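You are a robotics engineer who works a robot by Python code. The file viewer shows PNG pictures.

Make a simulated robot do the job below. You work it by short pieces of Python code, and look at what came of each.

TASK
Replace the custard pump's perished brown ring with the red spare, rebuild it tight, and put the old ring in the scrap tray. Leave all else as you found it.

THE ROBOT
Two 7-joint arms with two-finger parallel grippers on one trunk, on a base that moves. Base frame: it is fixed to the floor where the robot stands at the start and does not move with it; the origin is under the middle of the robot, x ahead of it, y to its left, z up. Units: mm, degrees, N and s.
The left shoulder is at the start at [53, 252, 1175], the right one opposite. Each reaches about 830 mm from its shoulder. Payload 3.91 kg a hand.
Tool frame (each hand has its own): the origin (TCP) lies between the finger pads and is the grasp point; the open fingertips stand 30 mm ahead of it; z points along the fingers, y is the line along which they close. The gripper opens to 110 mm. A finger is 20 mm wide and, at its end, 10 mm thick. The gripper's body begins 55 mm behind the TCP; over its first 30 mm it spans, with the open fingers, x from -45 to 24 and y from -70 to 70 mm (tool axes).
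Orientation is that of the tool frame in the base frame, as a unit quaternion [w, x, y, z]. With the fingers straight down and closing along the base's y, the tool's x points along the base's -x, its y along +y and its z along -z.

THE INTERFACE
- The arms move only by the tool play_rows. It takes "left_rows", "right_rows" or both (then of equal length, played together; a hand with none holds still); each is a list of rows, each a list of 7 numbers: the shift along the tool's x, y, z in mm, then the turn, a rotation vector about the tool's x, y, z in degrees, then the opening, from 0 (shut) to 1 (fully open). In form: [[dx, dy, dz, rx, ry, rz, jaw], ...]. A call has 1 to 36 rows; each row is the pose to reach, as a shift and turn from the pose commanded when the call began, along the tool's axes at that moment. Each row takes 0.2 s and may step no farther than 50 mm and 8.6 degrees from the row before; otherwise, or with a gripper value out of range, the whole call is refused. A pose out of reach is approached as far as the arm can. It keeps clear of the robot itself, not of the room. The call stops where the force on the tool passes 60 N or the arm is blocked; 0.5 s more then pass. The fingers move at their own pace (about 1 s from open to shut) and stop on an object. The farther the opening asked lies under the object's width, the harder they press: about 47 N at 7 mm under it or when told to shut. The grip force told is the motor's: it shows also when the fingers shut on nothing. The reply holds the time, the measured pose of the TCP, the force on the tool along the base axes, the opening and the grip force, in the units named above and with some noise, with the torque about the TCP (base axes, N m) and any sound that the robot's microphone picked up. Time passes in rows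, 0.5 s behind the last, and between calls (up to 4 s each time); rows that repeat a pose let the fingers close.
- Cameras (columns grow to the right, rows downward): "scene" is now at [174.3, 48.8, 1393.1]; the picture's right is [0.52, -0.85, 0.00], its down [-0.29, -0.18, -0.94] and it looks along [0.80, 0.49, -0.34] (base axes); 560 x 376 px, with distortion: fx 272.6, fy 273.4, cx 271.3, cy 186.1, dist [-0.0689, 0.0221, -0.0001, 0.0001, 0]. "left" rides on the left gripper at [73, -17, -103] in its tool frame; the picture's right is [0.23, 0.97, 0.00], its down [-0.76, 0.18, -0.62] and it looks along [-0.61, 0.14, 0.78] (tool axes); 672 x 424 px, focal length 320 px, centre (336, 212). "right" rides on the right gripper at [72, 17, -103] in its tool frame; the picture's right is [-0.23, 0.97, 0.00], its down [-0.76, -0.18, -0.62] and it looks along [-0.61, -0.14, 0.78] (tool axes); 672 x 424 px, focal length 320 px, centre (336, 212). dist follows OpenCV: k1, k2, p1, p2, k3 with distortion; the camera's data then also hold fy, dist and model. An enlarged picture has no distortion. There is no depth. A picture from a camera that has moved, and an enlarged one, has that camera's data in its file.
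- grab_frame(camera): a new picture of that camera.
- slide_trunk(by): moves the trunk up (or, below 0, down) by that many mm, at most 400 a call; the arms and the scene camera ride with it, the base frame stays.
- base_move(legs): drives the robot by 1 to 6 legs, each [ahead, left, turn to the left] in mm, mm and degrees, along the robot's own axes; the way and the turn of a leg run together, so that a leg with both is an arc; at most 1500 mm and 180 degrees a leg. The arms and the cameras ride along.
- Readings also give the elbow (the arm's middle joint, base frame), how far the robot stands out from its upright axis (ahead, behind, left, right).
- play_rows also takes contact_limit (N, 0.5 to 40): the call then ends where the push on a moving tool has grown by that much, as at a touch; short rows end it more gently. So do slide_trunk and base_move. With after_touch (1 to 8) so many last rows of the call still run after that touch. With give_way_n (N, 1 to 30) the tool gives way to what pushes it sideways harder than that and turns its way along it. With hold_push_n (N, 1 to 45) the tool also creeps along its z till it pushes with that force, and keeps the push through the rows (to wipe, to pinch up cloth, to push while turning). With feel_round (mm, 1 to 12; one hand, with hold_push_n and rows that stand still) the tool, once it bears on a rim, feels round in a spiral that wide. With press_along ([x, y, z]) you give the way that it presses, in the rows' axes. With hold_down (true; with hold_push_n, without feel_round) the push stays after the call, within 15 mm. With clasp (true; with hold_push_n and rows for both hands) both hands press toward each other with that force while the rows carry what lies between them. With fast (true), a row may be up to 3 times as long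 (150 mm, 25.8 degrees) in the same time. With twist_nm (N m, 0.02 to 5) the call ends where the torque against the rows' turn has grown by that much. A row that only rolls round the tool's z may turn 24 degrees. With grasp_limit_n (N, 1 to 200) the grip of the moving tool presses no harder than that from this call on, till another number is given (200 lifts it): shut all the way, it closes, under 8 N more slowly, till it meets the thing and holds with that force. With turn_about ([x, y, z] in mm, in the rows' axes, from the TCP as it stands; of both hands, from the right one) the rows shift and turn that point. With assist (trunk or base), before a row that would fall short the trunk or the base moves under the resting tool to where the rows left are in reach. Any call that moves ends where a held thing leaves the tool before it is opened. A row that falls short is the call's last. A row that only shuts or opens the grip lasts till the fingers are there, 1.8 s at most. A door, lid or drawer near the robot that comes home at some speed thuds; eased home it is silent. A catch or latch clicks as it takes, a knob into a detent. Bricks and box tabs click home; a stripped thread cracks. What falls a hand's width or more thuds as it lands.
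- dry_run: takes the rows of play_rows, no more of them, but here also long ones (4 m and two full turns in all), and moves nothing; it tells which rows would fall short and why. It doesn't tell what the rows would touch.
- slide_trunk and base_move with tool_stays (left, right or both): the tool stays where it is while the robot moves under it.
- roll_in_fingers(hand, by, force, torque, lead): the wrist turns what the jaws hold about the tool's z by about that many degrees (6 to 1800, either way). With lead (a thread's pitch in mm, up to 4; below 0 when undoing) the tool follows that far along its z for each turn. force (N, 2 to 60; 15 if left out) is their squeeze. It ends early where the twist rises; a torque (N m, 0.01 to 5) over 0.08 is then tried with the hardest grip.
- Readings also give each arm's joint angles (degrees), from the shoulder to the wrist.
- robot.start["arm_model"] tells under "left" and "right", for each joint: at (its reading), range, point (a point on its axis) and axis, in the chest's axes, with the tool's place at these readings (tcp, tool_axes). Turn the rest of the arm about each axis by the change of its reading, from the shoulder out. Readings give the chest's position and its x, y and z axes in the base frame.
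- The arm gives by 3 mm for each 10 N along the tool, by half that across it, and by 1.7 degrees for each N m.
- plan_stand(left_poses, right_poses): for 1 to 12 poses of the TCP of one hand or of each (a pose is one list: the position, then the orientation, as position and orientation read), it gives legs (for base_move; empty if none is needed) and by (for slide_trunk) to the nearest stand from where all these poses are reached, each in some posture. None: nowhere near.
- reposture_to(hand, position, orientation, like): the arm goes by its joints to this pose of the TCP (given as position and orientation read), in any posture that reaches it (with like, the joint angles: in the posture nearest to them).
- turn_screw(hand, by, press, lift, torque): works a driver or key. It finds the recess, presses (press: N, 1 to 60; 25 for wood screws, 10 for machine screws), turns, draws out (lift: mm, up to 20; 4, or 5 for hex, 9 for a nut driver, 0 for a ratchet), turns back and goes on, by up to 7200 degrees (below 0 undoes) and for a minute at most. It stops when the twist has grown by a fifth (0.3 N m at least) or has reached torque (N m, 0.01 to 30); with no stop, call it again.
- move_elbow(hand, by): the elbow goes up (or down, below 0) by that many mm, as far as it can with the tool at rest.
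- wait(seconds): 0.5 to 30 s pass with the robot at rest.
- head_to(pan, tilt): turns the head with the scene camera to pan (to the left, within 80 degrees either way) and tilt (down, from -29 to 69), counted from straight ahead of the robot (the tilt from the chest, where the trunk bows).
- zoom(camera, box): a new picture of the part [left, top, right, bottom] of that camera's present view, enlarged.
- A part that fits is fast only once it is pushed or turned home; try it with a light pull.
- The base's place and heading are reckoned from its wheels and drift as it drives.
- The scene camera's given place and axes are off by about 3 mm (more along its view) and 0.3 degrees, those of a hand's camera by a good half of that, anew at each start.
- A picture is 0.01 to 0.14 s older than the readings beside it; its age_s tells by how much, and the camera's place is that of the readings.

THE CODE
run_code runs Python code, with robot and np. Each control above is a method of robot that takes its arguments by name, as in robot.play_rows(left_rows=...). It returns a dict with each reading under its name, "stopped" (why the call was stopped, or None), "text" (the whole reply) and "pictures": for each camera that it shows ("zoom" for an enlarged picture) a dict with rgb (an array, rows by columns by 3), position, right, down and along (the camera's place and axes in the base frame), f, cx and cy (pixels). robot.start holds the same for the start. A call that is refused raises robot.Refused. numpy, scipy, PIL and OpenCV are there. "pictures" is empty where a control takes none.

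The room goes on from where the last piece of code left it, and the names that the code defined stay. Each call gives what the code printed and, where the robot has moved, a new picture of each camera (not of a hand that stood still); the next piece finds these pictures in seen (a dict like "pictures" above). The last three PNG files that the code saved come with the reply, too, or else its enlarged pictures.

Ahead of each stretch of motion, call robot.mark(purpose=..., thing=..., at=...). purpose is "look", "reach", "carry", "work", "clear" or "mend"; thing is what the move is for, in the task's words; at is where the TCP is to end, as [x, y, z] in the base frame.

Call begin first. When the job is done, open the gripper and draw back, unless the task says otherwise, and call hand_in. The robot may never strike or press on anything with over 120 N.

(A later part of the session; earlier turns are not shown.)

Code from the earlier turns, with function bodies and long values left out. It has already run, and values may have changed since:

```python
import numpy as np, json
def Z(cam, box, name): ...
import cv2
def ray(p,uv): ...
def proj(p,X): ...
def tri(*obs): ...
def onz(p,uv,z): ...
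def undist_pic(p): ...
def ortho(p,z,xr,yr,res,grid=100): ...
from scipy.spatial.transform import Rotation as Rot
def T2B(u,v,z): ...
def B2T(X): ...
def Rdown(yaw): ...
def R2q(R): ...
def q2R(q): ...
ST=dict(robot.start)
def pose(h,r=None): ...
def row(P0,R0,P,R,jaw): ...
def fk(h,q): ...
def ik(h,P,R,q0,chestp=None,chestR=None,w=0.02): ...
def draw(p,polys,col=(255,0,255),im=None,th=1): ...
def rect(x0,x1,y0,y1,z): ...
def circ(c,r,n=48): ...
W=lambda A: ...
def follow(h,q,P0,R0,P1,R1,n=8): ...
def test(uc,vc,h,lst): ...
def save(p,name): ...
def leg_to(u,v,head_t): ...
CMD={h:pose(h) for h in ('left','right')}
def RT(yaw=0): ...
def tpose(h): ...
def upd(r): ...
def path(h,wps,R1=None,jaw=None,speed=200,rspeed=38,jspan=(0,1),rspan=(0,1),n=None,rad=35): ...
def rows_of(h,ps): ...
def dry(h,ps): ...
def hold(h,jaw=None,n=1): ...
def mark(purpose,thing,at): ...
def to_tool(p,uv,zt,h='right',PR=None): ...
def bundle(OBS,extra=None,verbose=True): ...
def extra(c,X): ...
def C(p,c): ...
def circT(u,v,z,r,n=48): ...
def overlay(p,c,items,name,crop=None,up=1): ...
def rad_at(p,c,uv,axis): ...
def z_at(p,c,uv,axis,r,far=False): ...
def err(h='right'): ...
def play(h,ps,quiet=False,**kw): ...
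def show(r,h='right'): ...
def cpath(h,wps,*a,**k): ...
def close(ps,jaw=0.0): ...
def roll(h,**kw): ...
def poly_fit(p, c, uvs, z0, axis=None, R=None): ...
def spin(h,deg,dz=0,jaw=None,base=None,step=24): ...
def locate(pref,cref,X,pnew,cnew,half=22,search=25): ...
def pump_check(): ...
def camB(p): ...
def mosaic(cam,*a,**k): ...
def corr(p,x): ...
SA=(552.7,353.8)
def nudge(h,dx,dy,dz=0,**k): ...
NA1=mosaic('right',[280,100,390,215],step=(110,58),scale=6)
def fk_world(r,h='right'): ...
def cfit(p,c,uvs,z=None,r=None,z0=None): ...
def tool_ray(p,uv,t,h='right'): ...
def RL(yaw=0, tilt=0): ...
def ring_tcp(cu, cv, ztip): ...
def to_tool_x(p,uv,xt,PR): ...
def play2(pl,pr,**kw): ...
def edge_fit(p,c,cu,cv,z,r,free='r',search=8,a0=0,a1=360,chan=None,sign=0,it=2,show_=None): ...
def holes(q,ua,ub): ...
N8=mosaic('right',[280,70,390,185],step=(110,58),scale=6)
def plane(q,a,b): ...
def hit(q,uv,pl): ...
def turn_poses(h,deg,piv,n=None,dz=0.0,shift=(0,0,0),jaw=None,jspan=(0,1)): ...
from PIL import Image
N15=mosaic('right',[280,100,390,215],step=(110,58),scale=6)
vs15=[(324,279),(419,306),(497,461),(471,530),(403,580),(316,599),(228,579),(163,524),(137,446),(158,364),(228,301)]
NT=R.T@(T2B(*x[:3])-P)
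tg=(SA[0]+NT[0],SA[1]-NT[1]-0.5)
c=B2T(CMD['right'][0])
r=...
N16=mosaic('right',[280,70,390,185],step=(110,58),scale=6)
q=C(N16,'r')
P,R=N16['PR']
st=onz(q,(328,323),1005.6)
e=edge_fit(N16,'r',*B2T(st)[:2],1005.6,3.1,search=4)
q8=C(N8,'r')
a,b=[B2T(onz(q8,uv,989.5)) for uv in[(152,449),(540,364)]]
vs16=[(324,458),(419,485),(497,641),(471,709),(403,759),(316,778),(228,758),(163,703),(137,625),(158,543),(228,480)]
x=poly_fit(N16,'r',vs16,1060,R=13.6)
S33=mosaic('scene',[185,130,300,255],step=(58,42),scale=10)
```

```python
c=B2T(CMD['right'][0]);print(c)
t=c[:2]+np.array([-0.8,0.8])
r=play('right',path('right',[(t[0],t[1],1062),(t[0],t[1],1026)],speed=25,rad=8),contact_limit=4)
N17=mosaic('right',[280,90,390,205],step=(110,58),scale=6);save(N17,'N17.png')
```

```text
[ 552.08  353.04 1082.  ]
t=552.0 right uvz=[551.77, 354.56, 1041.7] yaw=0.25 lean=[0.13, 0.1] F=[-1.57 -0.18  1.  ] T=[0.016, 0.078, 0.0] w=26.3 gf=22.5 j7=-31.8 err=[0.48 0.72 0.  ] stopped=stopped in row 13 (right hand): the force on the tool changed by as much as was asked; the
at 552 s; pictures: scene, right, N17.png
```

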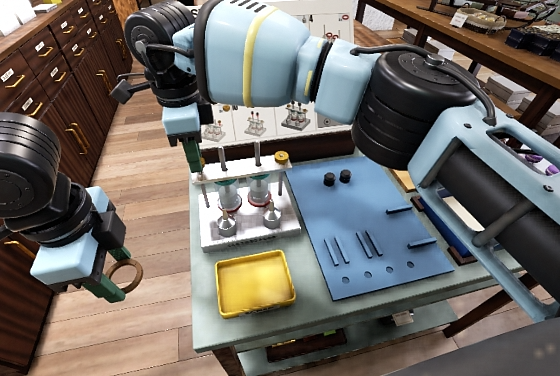

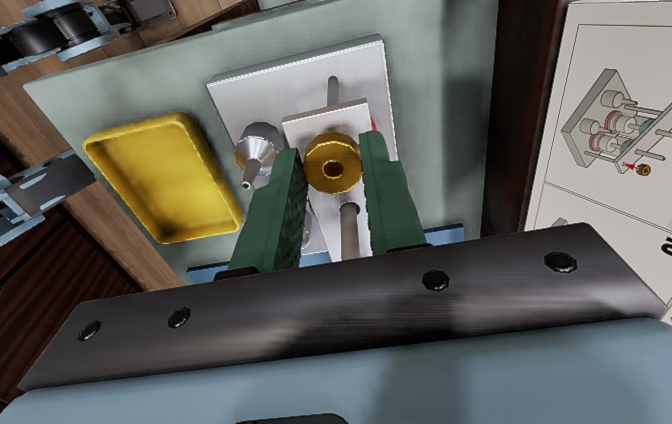

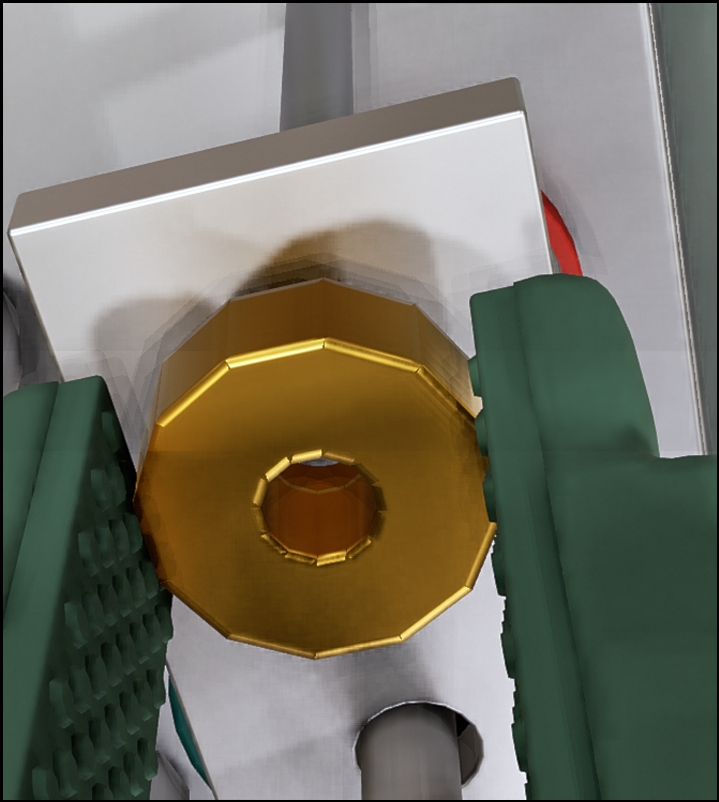

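```python
q=C(N17,'r');P,R=N17['PR']
def corners(q,uvs,w=43.5):
    from scipy.optimize import brentq
    z=brentq(lambda z:np.linalg.norm(onz(q,uvs[0],z)-onz(q,uvs[1],z))-w,950,1030)
    return np.mean([B2T(onz(q,uv,z)) for uv in uvs],0)
m17=corners(q,[(9,232),(524,111)]);m16=corners(C(N16,'r'),[(72,179),(503,70)])
s16=B2T(onz(C(N16,'r'),(328,323),m16[2]+16.1))
print(m16,m17,s16,'stud now',s16-m16+m17,'nut bottom',B2T(P+R@np.array([-0.6,0.27,35.3])))
```

```text
[535.64 353.28 989.63] [537.82 353.42 991.62] [ 549.62  354.41 1005.73] stud now [ 551.81  354.55 1007.72] nut bottom [ 552.44  354.89 1006.4 ]
at 552 s; pictures: none, as the robot has not moved
```

```python
c=B2T(CMD['right'][0]);print(c)
t=c[:2]+np.array([-0.7,-0.2])
r=play('right',path('right',[(t[0],t[1],c[2]-0.5),(t[0],t[1],1026)],speed=16,rad=1),contact_limit=4)
N18=mosaic('right',[280,90,390,205],step=(110,58),scale=6);save(N18,'N18.png')
```

```text
[ 551.28  353.84 1041.7 ]
t=553.4 right uvz=[551.02, 353.9, 1040.9] yaw=0.13 lean=[0.24, 0.09] F=[-0.43 -0.11  0.1 ] T=[0.036, 0.023, -0.01] w=26.3 gf=22.1 j7=-31.7 err=[ 0.21  0.19 -0.04] stopped=stopped in row 4 (right hand): the force on the tool changed by as much as was asked; the
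at 553 s; pictures: scene, N18.png
```

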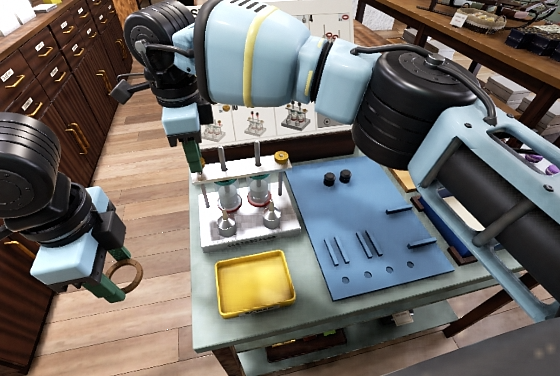

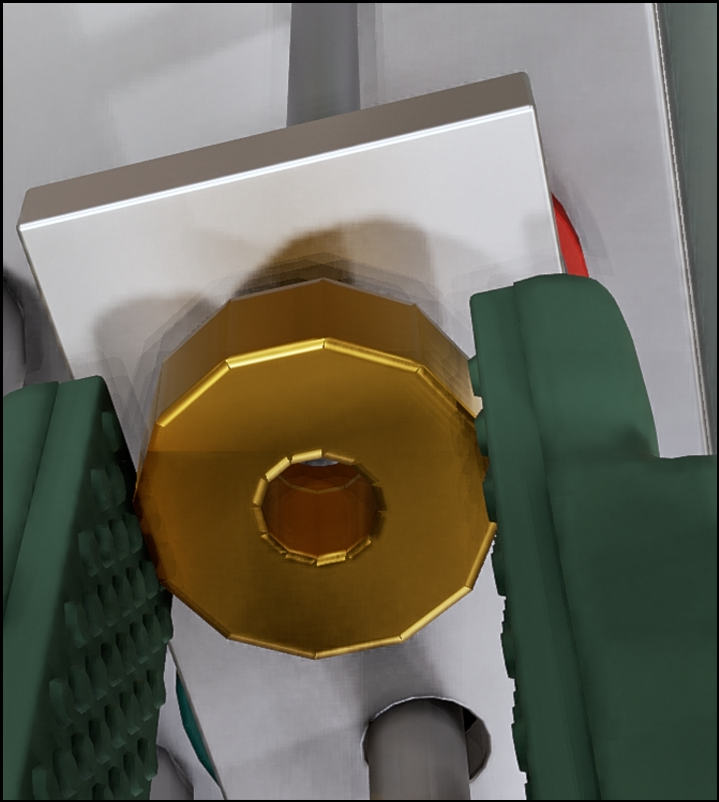

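```python
def sub_corner(p,uv):
    return uv
q=C(N18,'r');P,R=N18['PR']
for w in (43.5,43.3,43.1):
    m16=corners(C(N16,'r'),[(72,179),(503,70)],w);s16=B2T(onz(C(N16,'r'),(328,323),m16[2]+16.1))
    m18=corners(q,[(19,227),(533,106)],w)
    print(w,m16,m18,'stud now',s16-m16+m18,'nut bottom',B2T(P+R@np.array([-0.6,0.27,35.3])))
# with z fixed by the touch: bridge top = nut bottom - 16.1
nb=B2T(P+R@np.array([-0.6,0.27,35.3]))
zb=nb[2]-16.1
a,b=[B2T(onz(q,uv,zb)) for uv in[(19,227),(533,106)]];w=np.linalg.norm(a-b);print(a,b,w)
m16=corners(C(N16,'r'),[(72,179),(503,70)],w);s16=B2T(onz(C(N16,'r'),(328,323),m16[2]+16.1))
print(m16,s16,'stud',s16-m16+(a+b)/2,'nut',nb)
```

```text
43.5 [535.64 353.28 989.63] [537.21 353.57 990.14] stud now [ 551.2   354.7  1006.24] nut bottom [ 551.76  354.23 1005.6 ]
43.3 [535.37 353.36 990.51] [536.95 353.65 990.84] stud now [ 550.84  354.78 1006.94] nut bottom [ 551.76  354.23 1005.6 ]
43.1 [535.11 353.44 991.4 ] [536.68 353.74 991.55] stud now [ 550.48  354.87 1007.65] nut bottom [ 551.76  354.23 1005.6 ]
[537.57 331.65 989.5 ] [537.33 375.33 989.5 ] 43.68050733268336
[535.88 353.2  988.83] [ 549.95  354.33 1004.93] stud [ 551.53  354.62 1005.6 ] nut [ 551.76  354.23 1005.6 ]
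at 553 s; pictures: none, as the robot has not moved
```

```python
cmdA=CMD['right']
r=play('right',hold('right',n=5),hold_push_n=6,feel_round=2)
print(r['text'][-400:])
N19=mosaic('right',[280,90,390,205],step=(110,58),scale=6);save(N19,'N19.png')
```

```text
t=556.2 right uvz=[551.84, 353.93, 1031.0] yaw=0.25 lean=[0.26, 0.32] F=[-0.45  0.3  -0.9 ] T=[0.069, 0.037, -0.01] w=26.3 gf=22.9 j7=-31.5 err=[0. 0. 0.] stopped=stopped in row 5 (right hand): it sank and bears again, or is held from two sides; the com
    left_mean force : [0.01, -0.06, -0.13]
    right_mean force : [-1.34, 0.89, 2.76]
    the right tool went since the first touch : [-0.8, 0.4, -9.8]
 (down, up): [-430.0, 85.0]
robot x, y, heading: [620.0, -100.3, 102.9]
stands out: [633.0, 280.0, 522.0, 308.0]
chest position: [609.8, -60.7, 1177.5]
chest axes: [[-0.2051, 0.8939, -0.3987], [-0.9747, -0.2236, 0.0], [-0.0891, 0.3886, 0.9171]]
head pan, tilt: [-14.0, 46.0]
stopped in row 5 (right hand): it sank and bears again, or is held from two sides; the commanded pose is now the measured one
at 556 s; pictures: scene, right, N19.png
```

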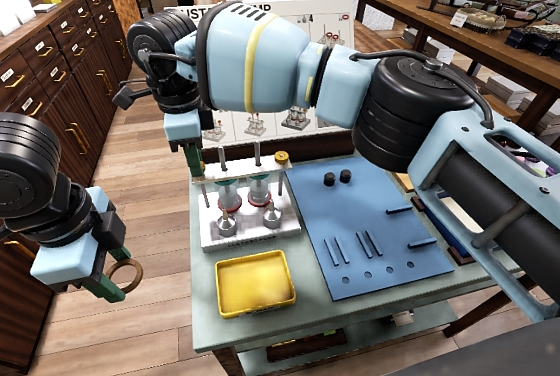

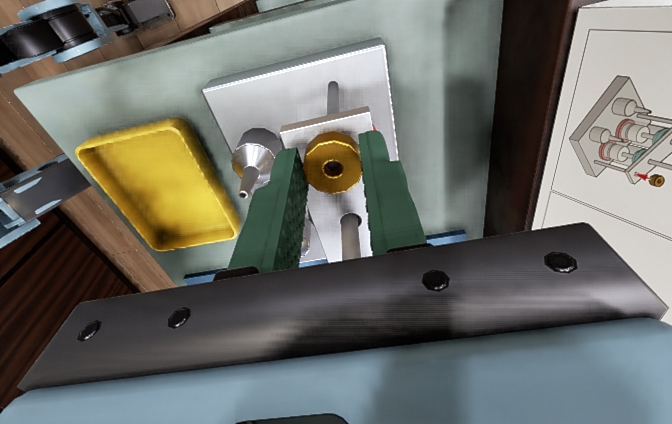

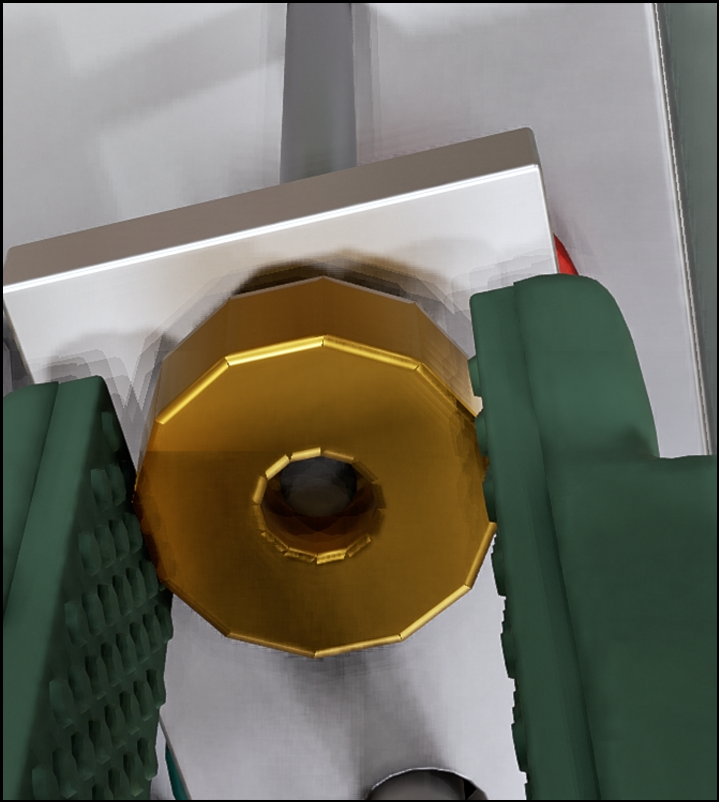

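```python
mark('work','left brass nut',(552,353.8,1025))
print(B2T(np.array(ST['right_elbow'])))
r=roll('right',by=1080,force=20,torque=0.08,lead=1.25)
print(r['text'][-200:], r['stopped'])
N20=mosaic('right',[280,90,390,205],step=(110,58),scale=6)
im=np.hstack([NA1['rgb'][180:630,110:520],N20['rgb'][230:680,110:520]])
Image.fromarray(cv2.resize(im,None,fx=2,fy=2,interpolation=cv2.INTER_CUBIC)).save('cmp.png')
```

```text
[ 798.67  169.66 1194.3 ]
t=613.9 right uvz=[552.79, 355.06, 1026.8] yaw=-179.98 lean=[0.42, -0.39] F=[-0.25  0.26  1.1 ] T=[0.022, 0.006, 0.02] w=41.7 gf=0.0 j7=147.8 err=[0. 0. 0.] stopped=
    left_mean force : [0.03, 0.34, -0.11]
    right_mean force : [0.03, -0.02, 0.07]
    fingers rolled : 1080.0
    strokes : 7
08.0]
chest position: [609.7, -60.7, 1177.6]
chest axes: [[-0.2051, 0.894, -0.3984], [-0.9747, -0.2236, 0.0], [-0.0891, 0.3883, 0.9172]]
head pan, tilt: [-14.0, 46.0]
fingers rolled: 1080.0
strokes: 7 None
at 614 s; pictures: scene, right, cmp.png
```

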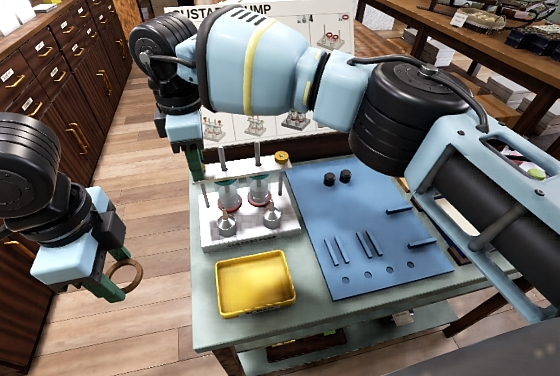

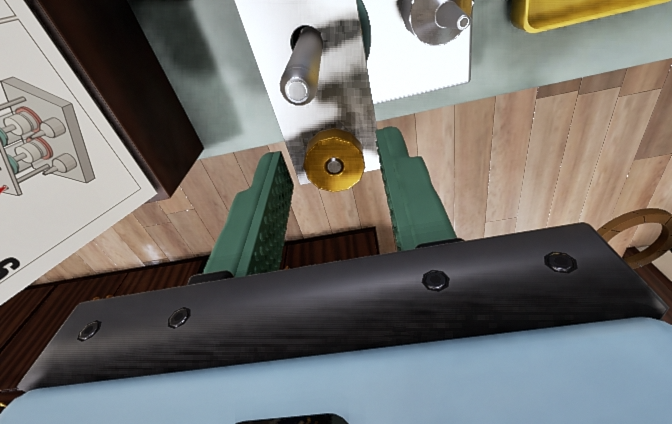

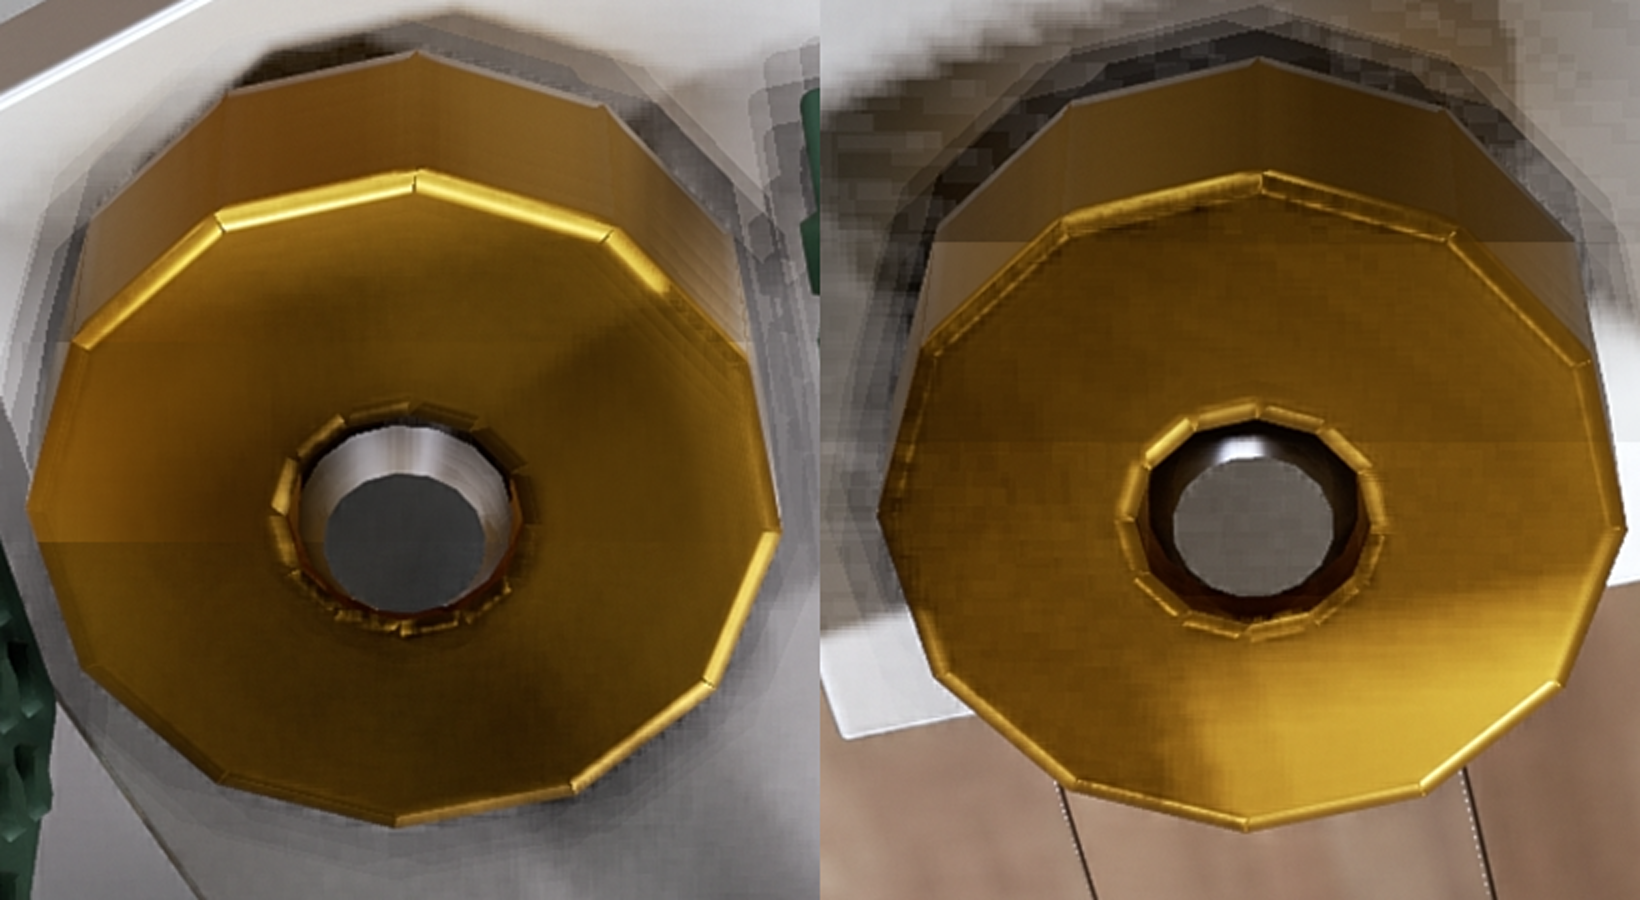

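```python
r=roll('right',by=600,force=20,torque=0.3,lead=1.25)
print(r['text'][-400:], r['stopped'])
N21=mosaic('right',[280,90,390,205],step=(110,58),scale=6)
im=np.hstack([NA1['rgb'][180:630,110:520],N21['rgb'][230:680,110:520]])
Image.fromarray(cv2.resize(im,None,fx=2,fy=2,interpolation=cv2.INTER_CUBIC)).save('cmp.png')
```

```text
t=672.7 right uvz=[553.07, 353.47, 1025.6] yaw=-65.14 lean=[0.48, 0.06] F=[ 0.19 -0.55  0.2 ] T=[-0.01, 0.002, 0.05] w=41.8 gf=0.0 j7=33.9 err=[0. 0. 0.] stopped=
    left_mean force : [-0.33, -0.07, -0.22]
    right_mean force : [0.03, 0.05, 0.08]
    fingers rolled : 485.0
    strokes : 7
1, -0.6, -85.5, 56.9, -90.5, 95.7, 33.9]
right_elbow: [744.2, 326.0, 1184.4]
trunk travel left (down, up): [-430.0, 85.0]
robot x, y, heading: [620.0, -100.4, 102.9]
stands out: [674.0, 280.0, 523.0, 308.0]
chest position: [609.7, -60.7, 1177.6]
chest axes: [[-0.2051, 0.894, -0.3984], [-0.9747, -0.2236, 0.0], [-0.0891, 0.3883, 0.9172]]
head pan, tilt: [-14.0, 46.0]
fingers rolled: 485.0
strokes: 7 None
at 673 s; pictures: scene, right, cmp.png
```

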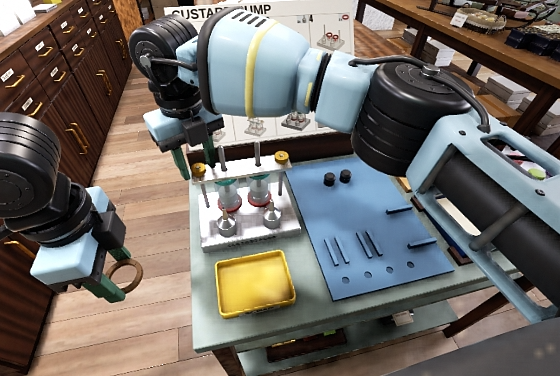

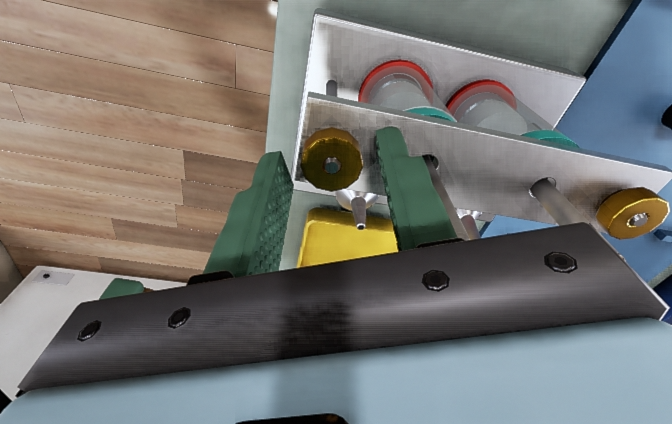

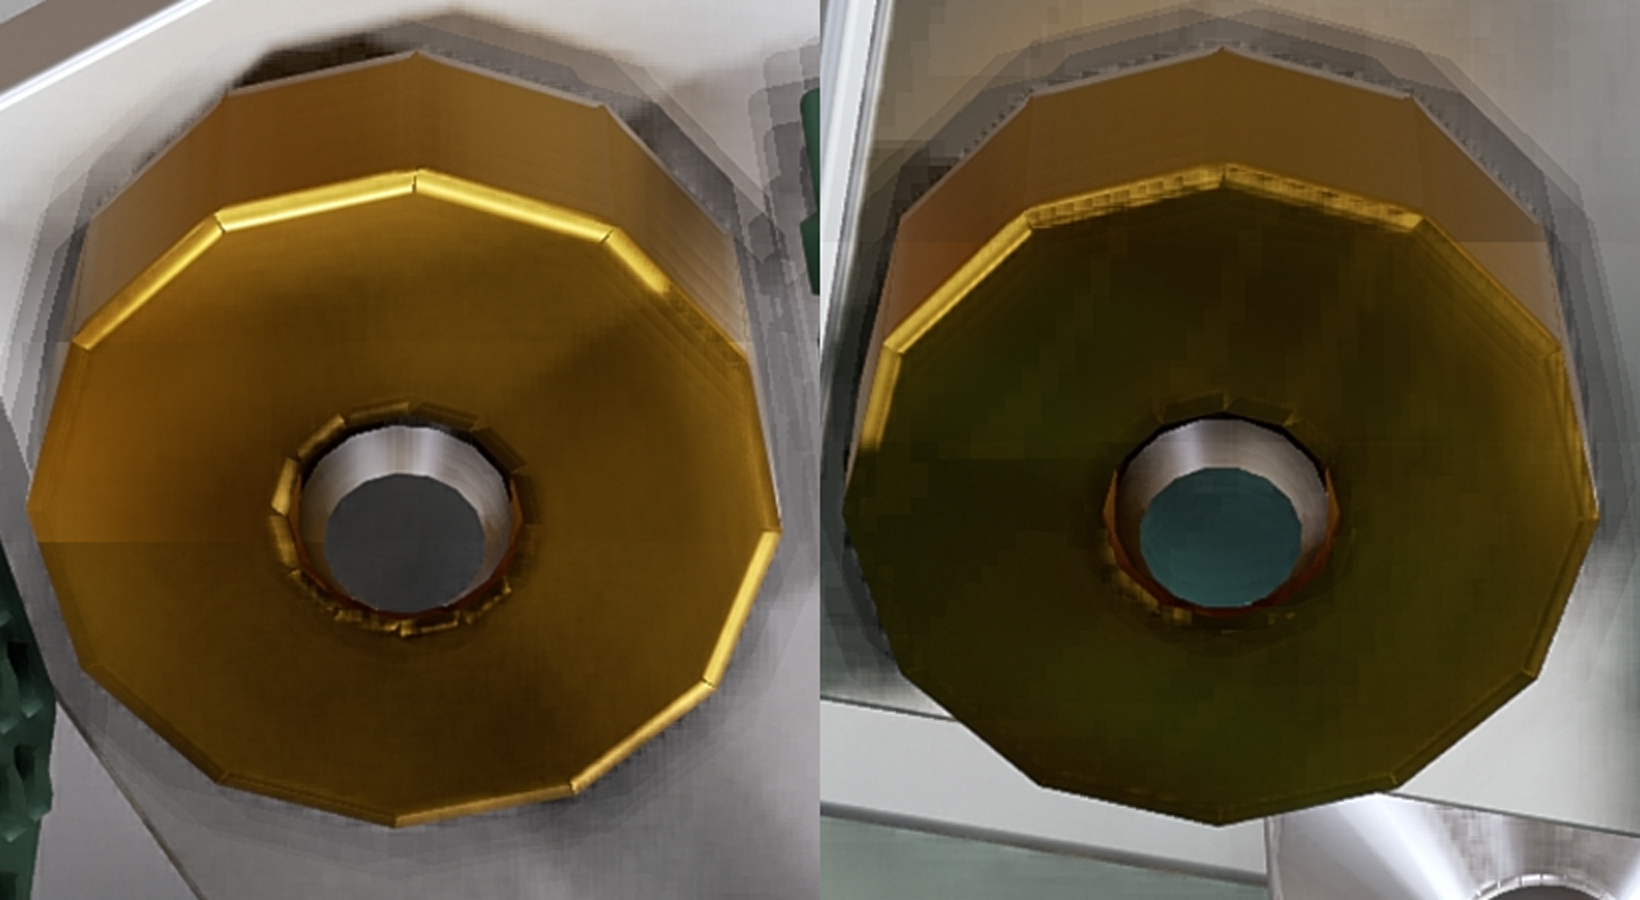

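```python
print(r['text']);print({k:v for k,v in r.items() if k not in('text','pictures') and not k.startswith(('left','right'))})
def un(pts,x0=820): return [((x-x0)/2+110,y/2+230) for x,y in pts]
vs21=un([(1224,163),(1423,214),(1562,350),(1598,518),(1538,679),(1396,789),(1218,827),(1040,785),(898,671),(843,513),(883,346),(1026,212)])
x=poly_fit(N21,'r',vs21,1005,R=13.6);P,R=N21['PR'];print(x,R.T@(T2B(*x[:3])-P))
vs20=un([(1262,171),(1455,229),(1591,362),(1627,529),(1562,686),(1425,795),(1247,831),(1073,790),(936,678),(878,517),(921,351),(1062,219)])
x=poly_fit(N20,'r',vs20,1005,R=13.6);P,R=N20['PR'];print(x,R.T@(T2B(*x[:3])-P))
```

```text
time_s: 672.7
left_position: [380.3, 259.0, 1000.7]
left_orientation: [0.025, -0.101, 0.995, 0.001]
left_contact_force: [0.1, 0.7, 0.3]
left_mean force: [-0.33, -0.07, -0.22]
left_torque: [-0.01, -0.02, 0.01]
left_grip_width: 52.9
left_grasp_force: 17.2
left_joint angles: [120.9, 43.0, -94.4, 123.0, 95.6, -84.9, -11.7]
left_elbow: [99.9, 111.1, 1202.5]
right_position: [469.1, 459.1, 1025.6]
right_orientation: [0.003, 0.449, 0.894, 0.003]
right_contact_force: [0.3, -0.5, 0.2]
right_mean force: [0.03, 0.05, 0.08]
right_torque: [-0.01, 0.0, 0.05]
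right_grip_width: 41.8
right_grasp_force: 0.0
right_joint angles: [116.1, -0.6, -85.5, 56.9, -90.5, 95.7, 33.9]
right_elbow: [744.2, 326.0, 1184.4]
trunk travel left (down, up): [-430.0, 85.0]
robot x, y, heading: [620.0, -100.4, 102.9]
stands out: [674.0, 280.0, 523.0, 308.0]
chest position: [609.7, -60.7, 1177.6]
chest axes: [[-0.2051, 0.894, -0.3984], [-0.9747, -0.2236, 0.0], [-0.0891, 0.3883, 0.9172]]
head pan, tilt: [-14.0, 46.0]
fingers rolled: 485.0
strokes: 7
{'stopped': None, 'time_s': 672.7, 'trunk travel left (down, up)': [-430.0, 85.0], 'robot x, y, heading': [620.0, -100.4, 102.9], 'stands out': [674.0, 280.0, 523.0, 308.0], 'chest position': [609.7, -60.7, 1177.6], 'chest axes': [[-0.2051, 0.894, -0.3984], [-0.9747, -0.2236, 0.0], [-0.0891, 0.3883, 0.9172]], 'head pan, tilt': [-14.0, 46.0], 'fingers rolled': 485.0, 'strokes': 7}
[ 552.41  356.46 1008.28   10.68   13.6 ] [ 3.04  0.52 17.32]
[ 554.65  353.54 1008.15  -14.4    13.6 ] [ 1.72  1.39 18.67]
at 673 s; pictures: none, as the robot has not moved
```

```python
try: print(pump_check())
except Exception as e: print(e)
S34=mosaic('scene',[185,130,300,255],step=(58,42),scale=10);save(S34,'S34.png')
```

```text
nozA [ 0.  -0.2] 0.77; nozB [-0.2 -0.2] 0.91; baseFL [ 0.  -0.2] 0.73; tray [ 0.  -0.2] 0.99 plinth [ 0.  -0.2] 0.99
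{'position': array([ 598.3,   78.3, 1346.4]), 'right': array([ 1.  , -0.02,  0.  ]), 'down': array([-0.01, -0.72, -0.69]), 'along': array([ 0.01,  0.69, -0.72]), 'f': 2726.0, 'cx': np.float64(899.3905011909972), 'cy': np.float64(564.4900323405899), 'age_s': 0.109, 'rgb': array([[[0, 0, 0],
        [0, 0, 0],
        [0, 0, 0],
        ...,
        [0, 0, 0],
        [0, 0, 0],
        [0, 0, 0]],

       [[0, 0, 0],
        [0, 0, 0],
        [0, 0, 0],
        ...,
        [0, 0, 0],
        [0, 0, 0],
        [0, 0, 0]],

       [[0, 0, 0],
        [0, 0, 0],
        [0, 0, 0],
        ...,
        [0, 0, 0],
        [0, 0, 0],
        [0, 0, 0]],

       ...,

       [[0, 0, 0],
        [0, 0, 0],
        [0, 0, 0],
        ...,
        [0, 0, 0],
        [0, 0, 0],
        [0, 0, 0]],

       [[0, 0, 0],
        [0, 0, 0],
        [0, 0, 0],
        ...,
        [0, 0, 0],
        [0, 0, 0],
        [0, 0, 0]],

       [[0, 0, 0],
        [0, 0, 0],
        [0, 0, 0],
        ...,
        [0, 0, 0],
        [0, 0, 0],
        [0, 0, 0]]], shape=(1340, 1324, 3), dtype=uint8), 'cam': 'scene'}
at 673 s; pictures: S34.png
```

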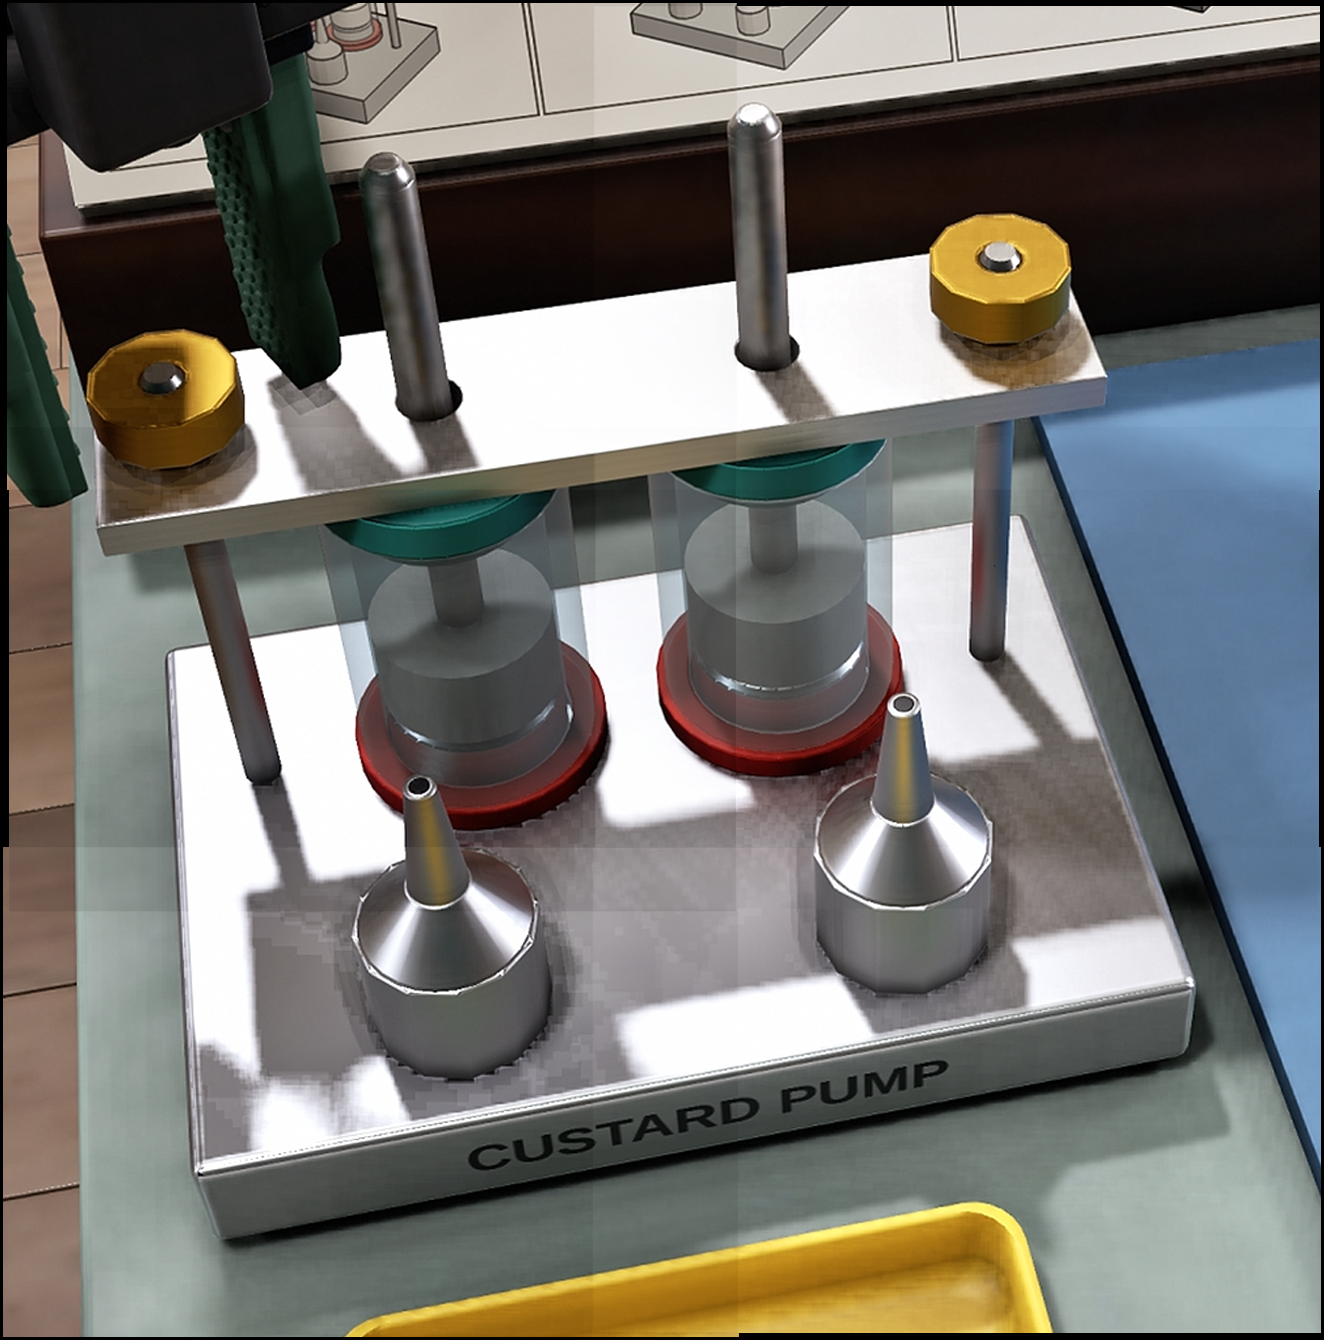

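```python
N22=mosaic('right',[280,80,670,250],step=(130,85),scale=4);save(N22,'N22.png')
r=robot.wait(seconds=0.5) if False else None
vsA=[((x)/2+110,y/2+180) for x,y in [(416,170),(612,229),(748,360),(780,531),(716,686),(577,793),(397,826),(222,783),(84,669),(28,507),(73,344),(217,212)]]
x=poly_fit(NA1,'r',vsA,1005,R=13.6);P,R=NA1['PR'];print(x,R.T@(T2B(*x[:3])-P))
```

```text
[ 550.33  355.16 1006.26   30.05   13.6 ] [ 1.99  0.43 17.44]
at 673 s; pictures: N22.png
```

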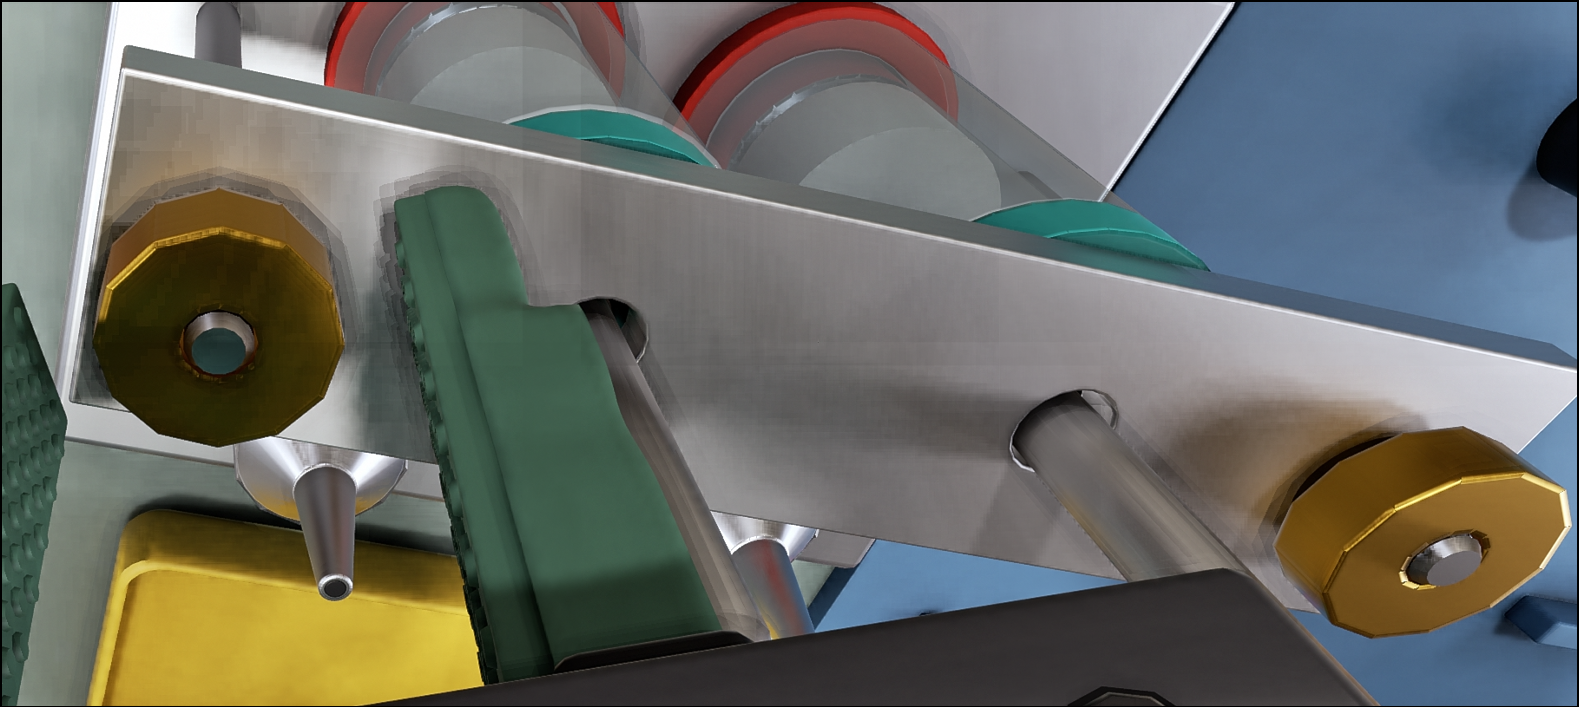

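```python
q=C(N22,'r');P,R=N22['PR']
m=corners(q,[(122,69),(71,401)]);print('bridge end',m)
for w in (160.0,):
    mm=corners(q,[(219,350),(1452,566)],w);sa=onz(q,(219,350),mm[2]);print(mm,B2T(sa),R.T@(sa-P))
sa=onz(q,(219,350),m[2]+16.1);print(B2T(sa),R.T@(sa-P))
for z in(1005.6,1007,1008.5): print(z,R.T@(onz(q,(219,350),z)-P))
```

```text
bridge end [537.7  355.04 989.02]
[ 632.85  354.2  1006.12] [ 552.85  354.45 1006.12] [ 1.04  0.06 19.48]
[ 552.97  353.86 1005.12] [ 0.46 -0.09 20.48]
1005.6 [ 0.74 -0.02 20.  ]
1007 [ 1.54  0.19 18.6 ]
1008.5 [ 2.41  0.41 17.1 ]
at 673 s; pictures: none, as the robot has not moved
```

```python
r=play('right',close(nudge('right',0.8,0,0,n=2)),grasp_limit_n=40)
ps=[(CMD['right'][0],CMD['right'][1]@Rot.from_rotvec([0,0,np.radians(1.0*k)]).as_matrix(),0.0) for k in range(1,37)]
r=play('right',ps,twist_nm=0.3)
print(r['stopped'],r.get('heard'))
```

```text
t=674.0 right uvz=[552.86, 354.43, 1024.1] yaw=-64.93 lean=[0.77, -0.32] F=[-0.12 -3.04  0.5 ] T=[-0.004, 0.031, 0.0] w=26.6 gf=36.4 j7=33.2 err=[ 0.13  0.24 -1.5 ] stopped=
t=675.0 right uvz=[552.81, 354.65, 1024.1] yaw=-65.70 lean=[0.77, -0.32] F=[ 0.62 -0.95  0.5 ] T=[-0.05, 0.102, -0.05] w=26.6 gf=36.9 j7=33.9 err=[0. 0. 0.] stopped=stopped in row 3 (right hand): the torque grew by the amount asked; the commanded pose is 
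stopped in row 3 (right hand): the torque grew by the amount asked; the commanded pose is now the measured one None
at 675 s; pictures: scene, right
```

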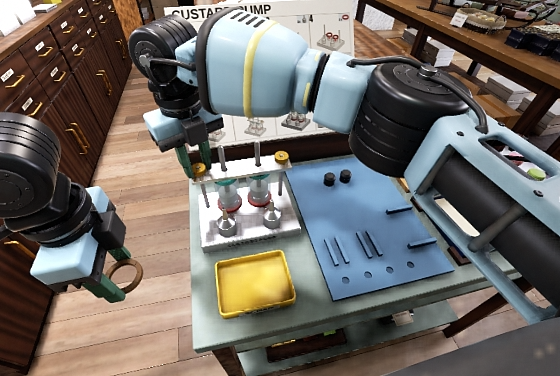

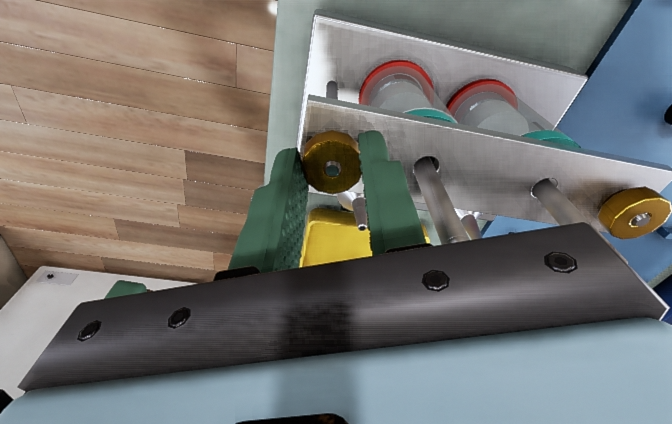

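```python
ps=[(CMD['right'][0],CMD['right'][1]@Rot.from_rotvec([0,0,np.radians(1.0*k)]).as_matrix(),0.0) for k in range(1,31)]
r=play('right',ps,twist_nm=0.5)
print(r['stopped'],r.get('heard'))
N23=mosaic('right',[280,90,390,205],step=(110,58),scale=6);save(N23,'N23.png')
```

```text
t=682.8 right uvz=[552.9, 354.12, 1023.8] yaw=-94.83 lean=[0.53, -0.32] F=[-2.13  3.    0.2 ] T=[0.006, 0.029, 0.2] w=26.6 gf=36.2 j7=63.4 err=[ 0.09 -0.53 -0.3 ] stopped=
None None
at 683 s; pictures: scene, right, N23.png
```

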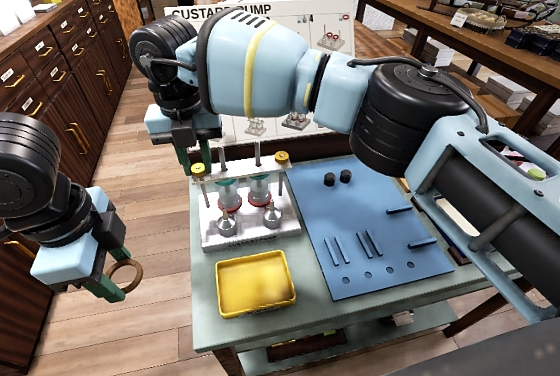

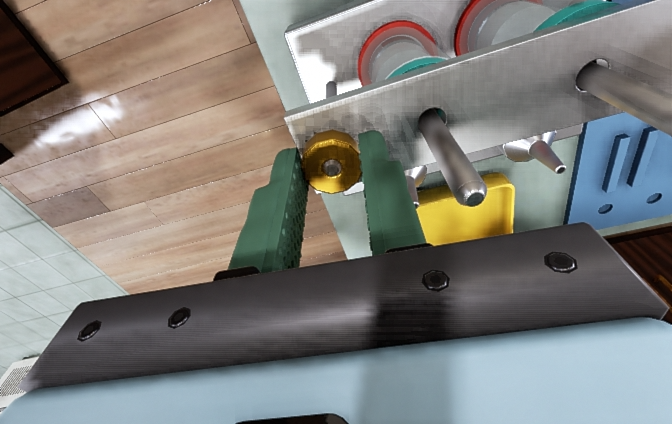

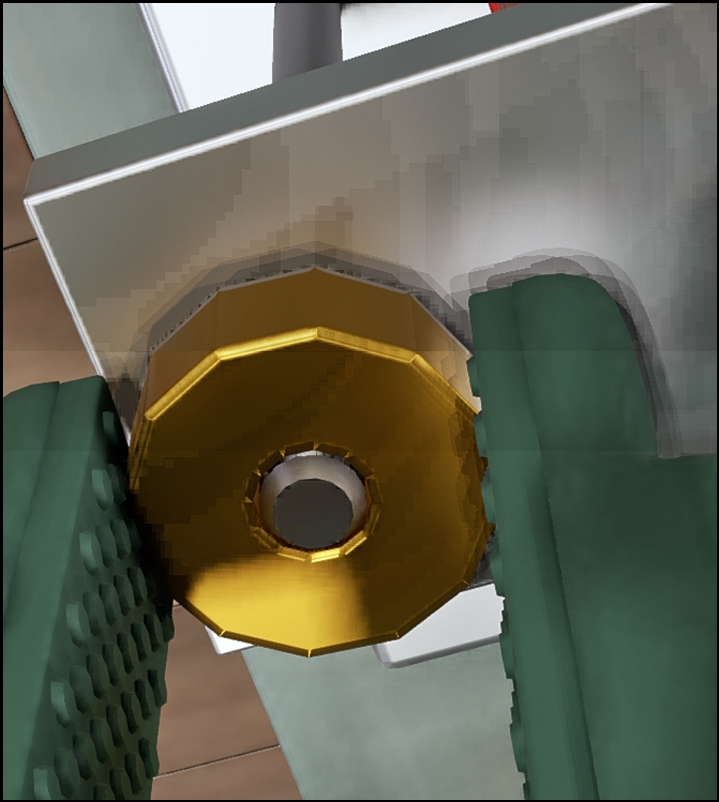

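```python
ps=[(CMD['right'][0],CMD['right'][1]@Rot.from_rotvec([0,0,np.radians(1.5*k)]).as_matrix(),0.0) for k in range(1,11)]
r=play('right',ps,twist_nm=0.35)
print(r['stopped'],r.get('heard'))
N24=mosaic('right',[280,90,390,205],step=(110,58),scale=6);save(N24,'N24.png')
```

```text
t=685.8 right uvz=[552.9, 354.63, 1023.7] yaw=-109.99 lean=[0.48, -0.39] F=[ 1.53 -0.01  0.1 ] T=[-0.035, 0.079, 0.24] w=26.9 gf=39.3 j7=78.1 err=[ 0.1  -0.02 -0.4 ] stopped=
None None
at 686 s; pictures: scene, right, N24.png
```

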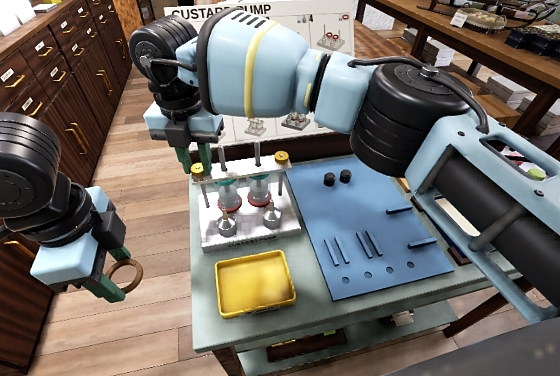

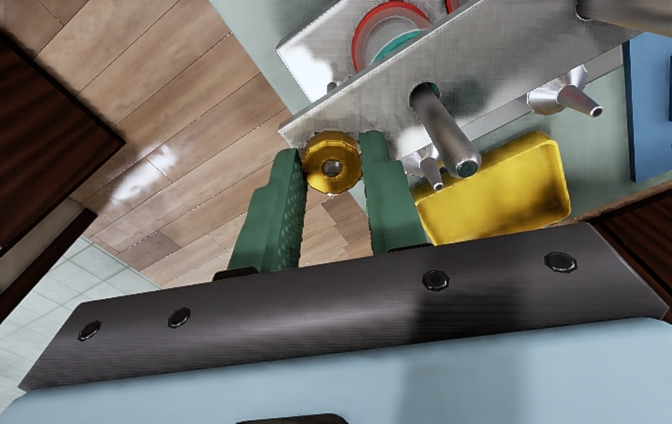

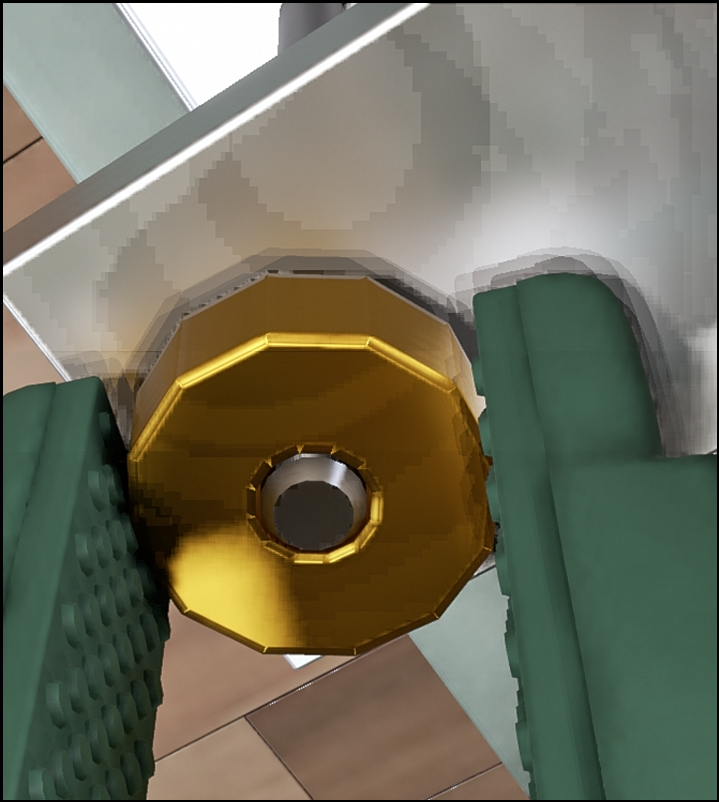

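```python
c=B2T(CMD['right'][0])
mark('clear','left brass nut',(c[0],c[1],1090))
r=play('right',hold('right',38/110),quiet=True)
mark('reach','right brass nut',(712.2,353.5,1025))
ps=path('right',[(c[0],c[1],1097),(712.2,353.4,1097),(712.2,353.4,1025)],R1=RT(-10.7),speed=150,rspeed=45,rspan=(0.15,0.85),rad=28)
print(len(ps),dry('right',ps))
r=play('right',ps)
N25=mosaic('right',[280,90,390,205],step=(110,58),scale=6);save(N25,'N25.png')
```

```text
20 every row is in reach
Traceback (most recent call last):
  File "code137", line 7, in <module>
    r=play('right',ps)
  File "code29", line 4, in play
    r=upd(robot.play_rows(**{h+'_rows':rows_of(h,ps)},**kw))
          ~~~~~~~~~~~~~~~^^^^^^^^^^^^^^^^^^^^^^^^^^^^^^^^^^
Refused: row 7 steps farther than a row can; nothing moved
at 687 s; pictures: scene, right
```

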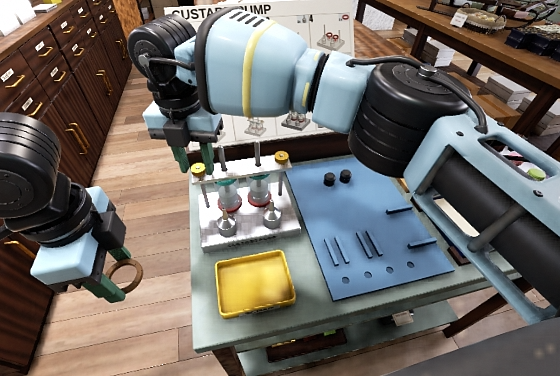

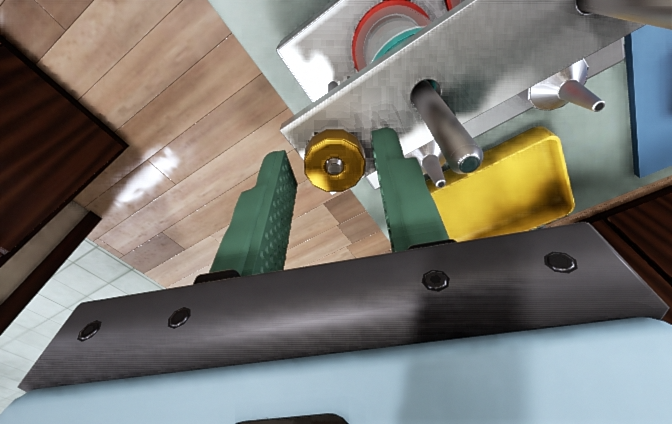

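```python
ps=path('right',[(c[0],c[1],1097),(712.2,353.4,1097),(712.2,353.4,1025)],R1=RT(-10.7),speed=150,rspeed=40,rspan=(0.12,0.88),rad=28)
print(len(ps))
r=play('right',ps)
N25=mosaic('right',[280,90,390,205],step=(110,58),scale=6);save(N25,'N25.png')
```

```text
21
t=691.0 right uvz=[711.19, 354.35, 1025.5] yaw=-10.54 lean=[-0.02, -0.11] F=[0.18 0.37 0.2 ] T=[-0.006, 0.022, 0.02] w=37.9 gf=0.1 j7=-24.6 err=[-1.01  0.95  0.5 ] stopped=
at 691 s; pictures: scene, right, N25.png
```

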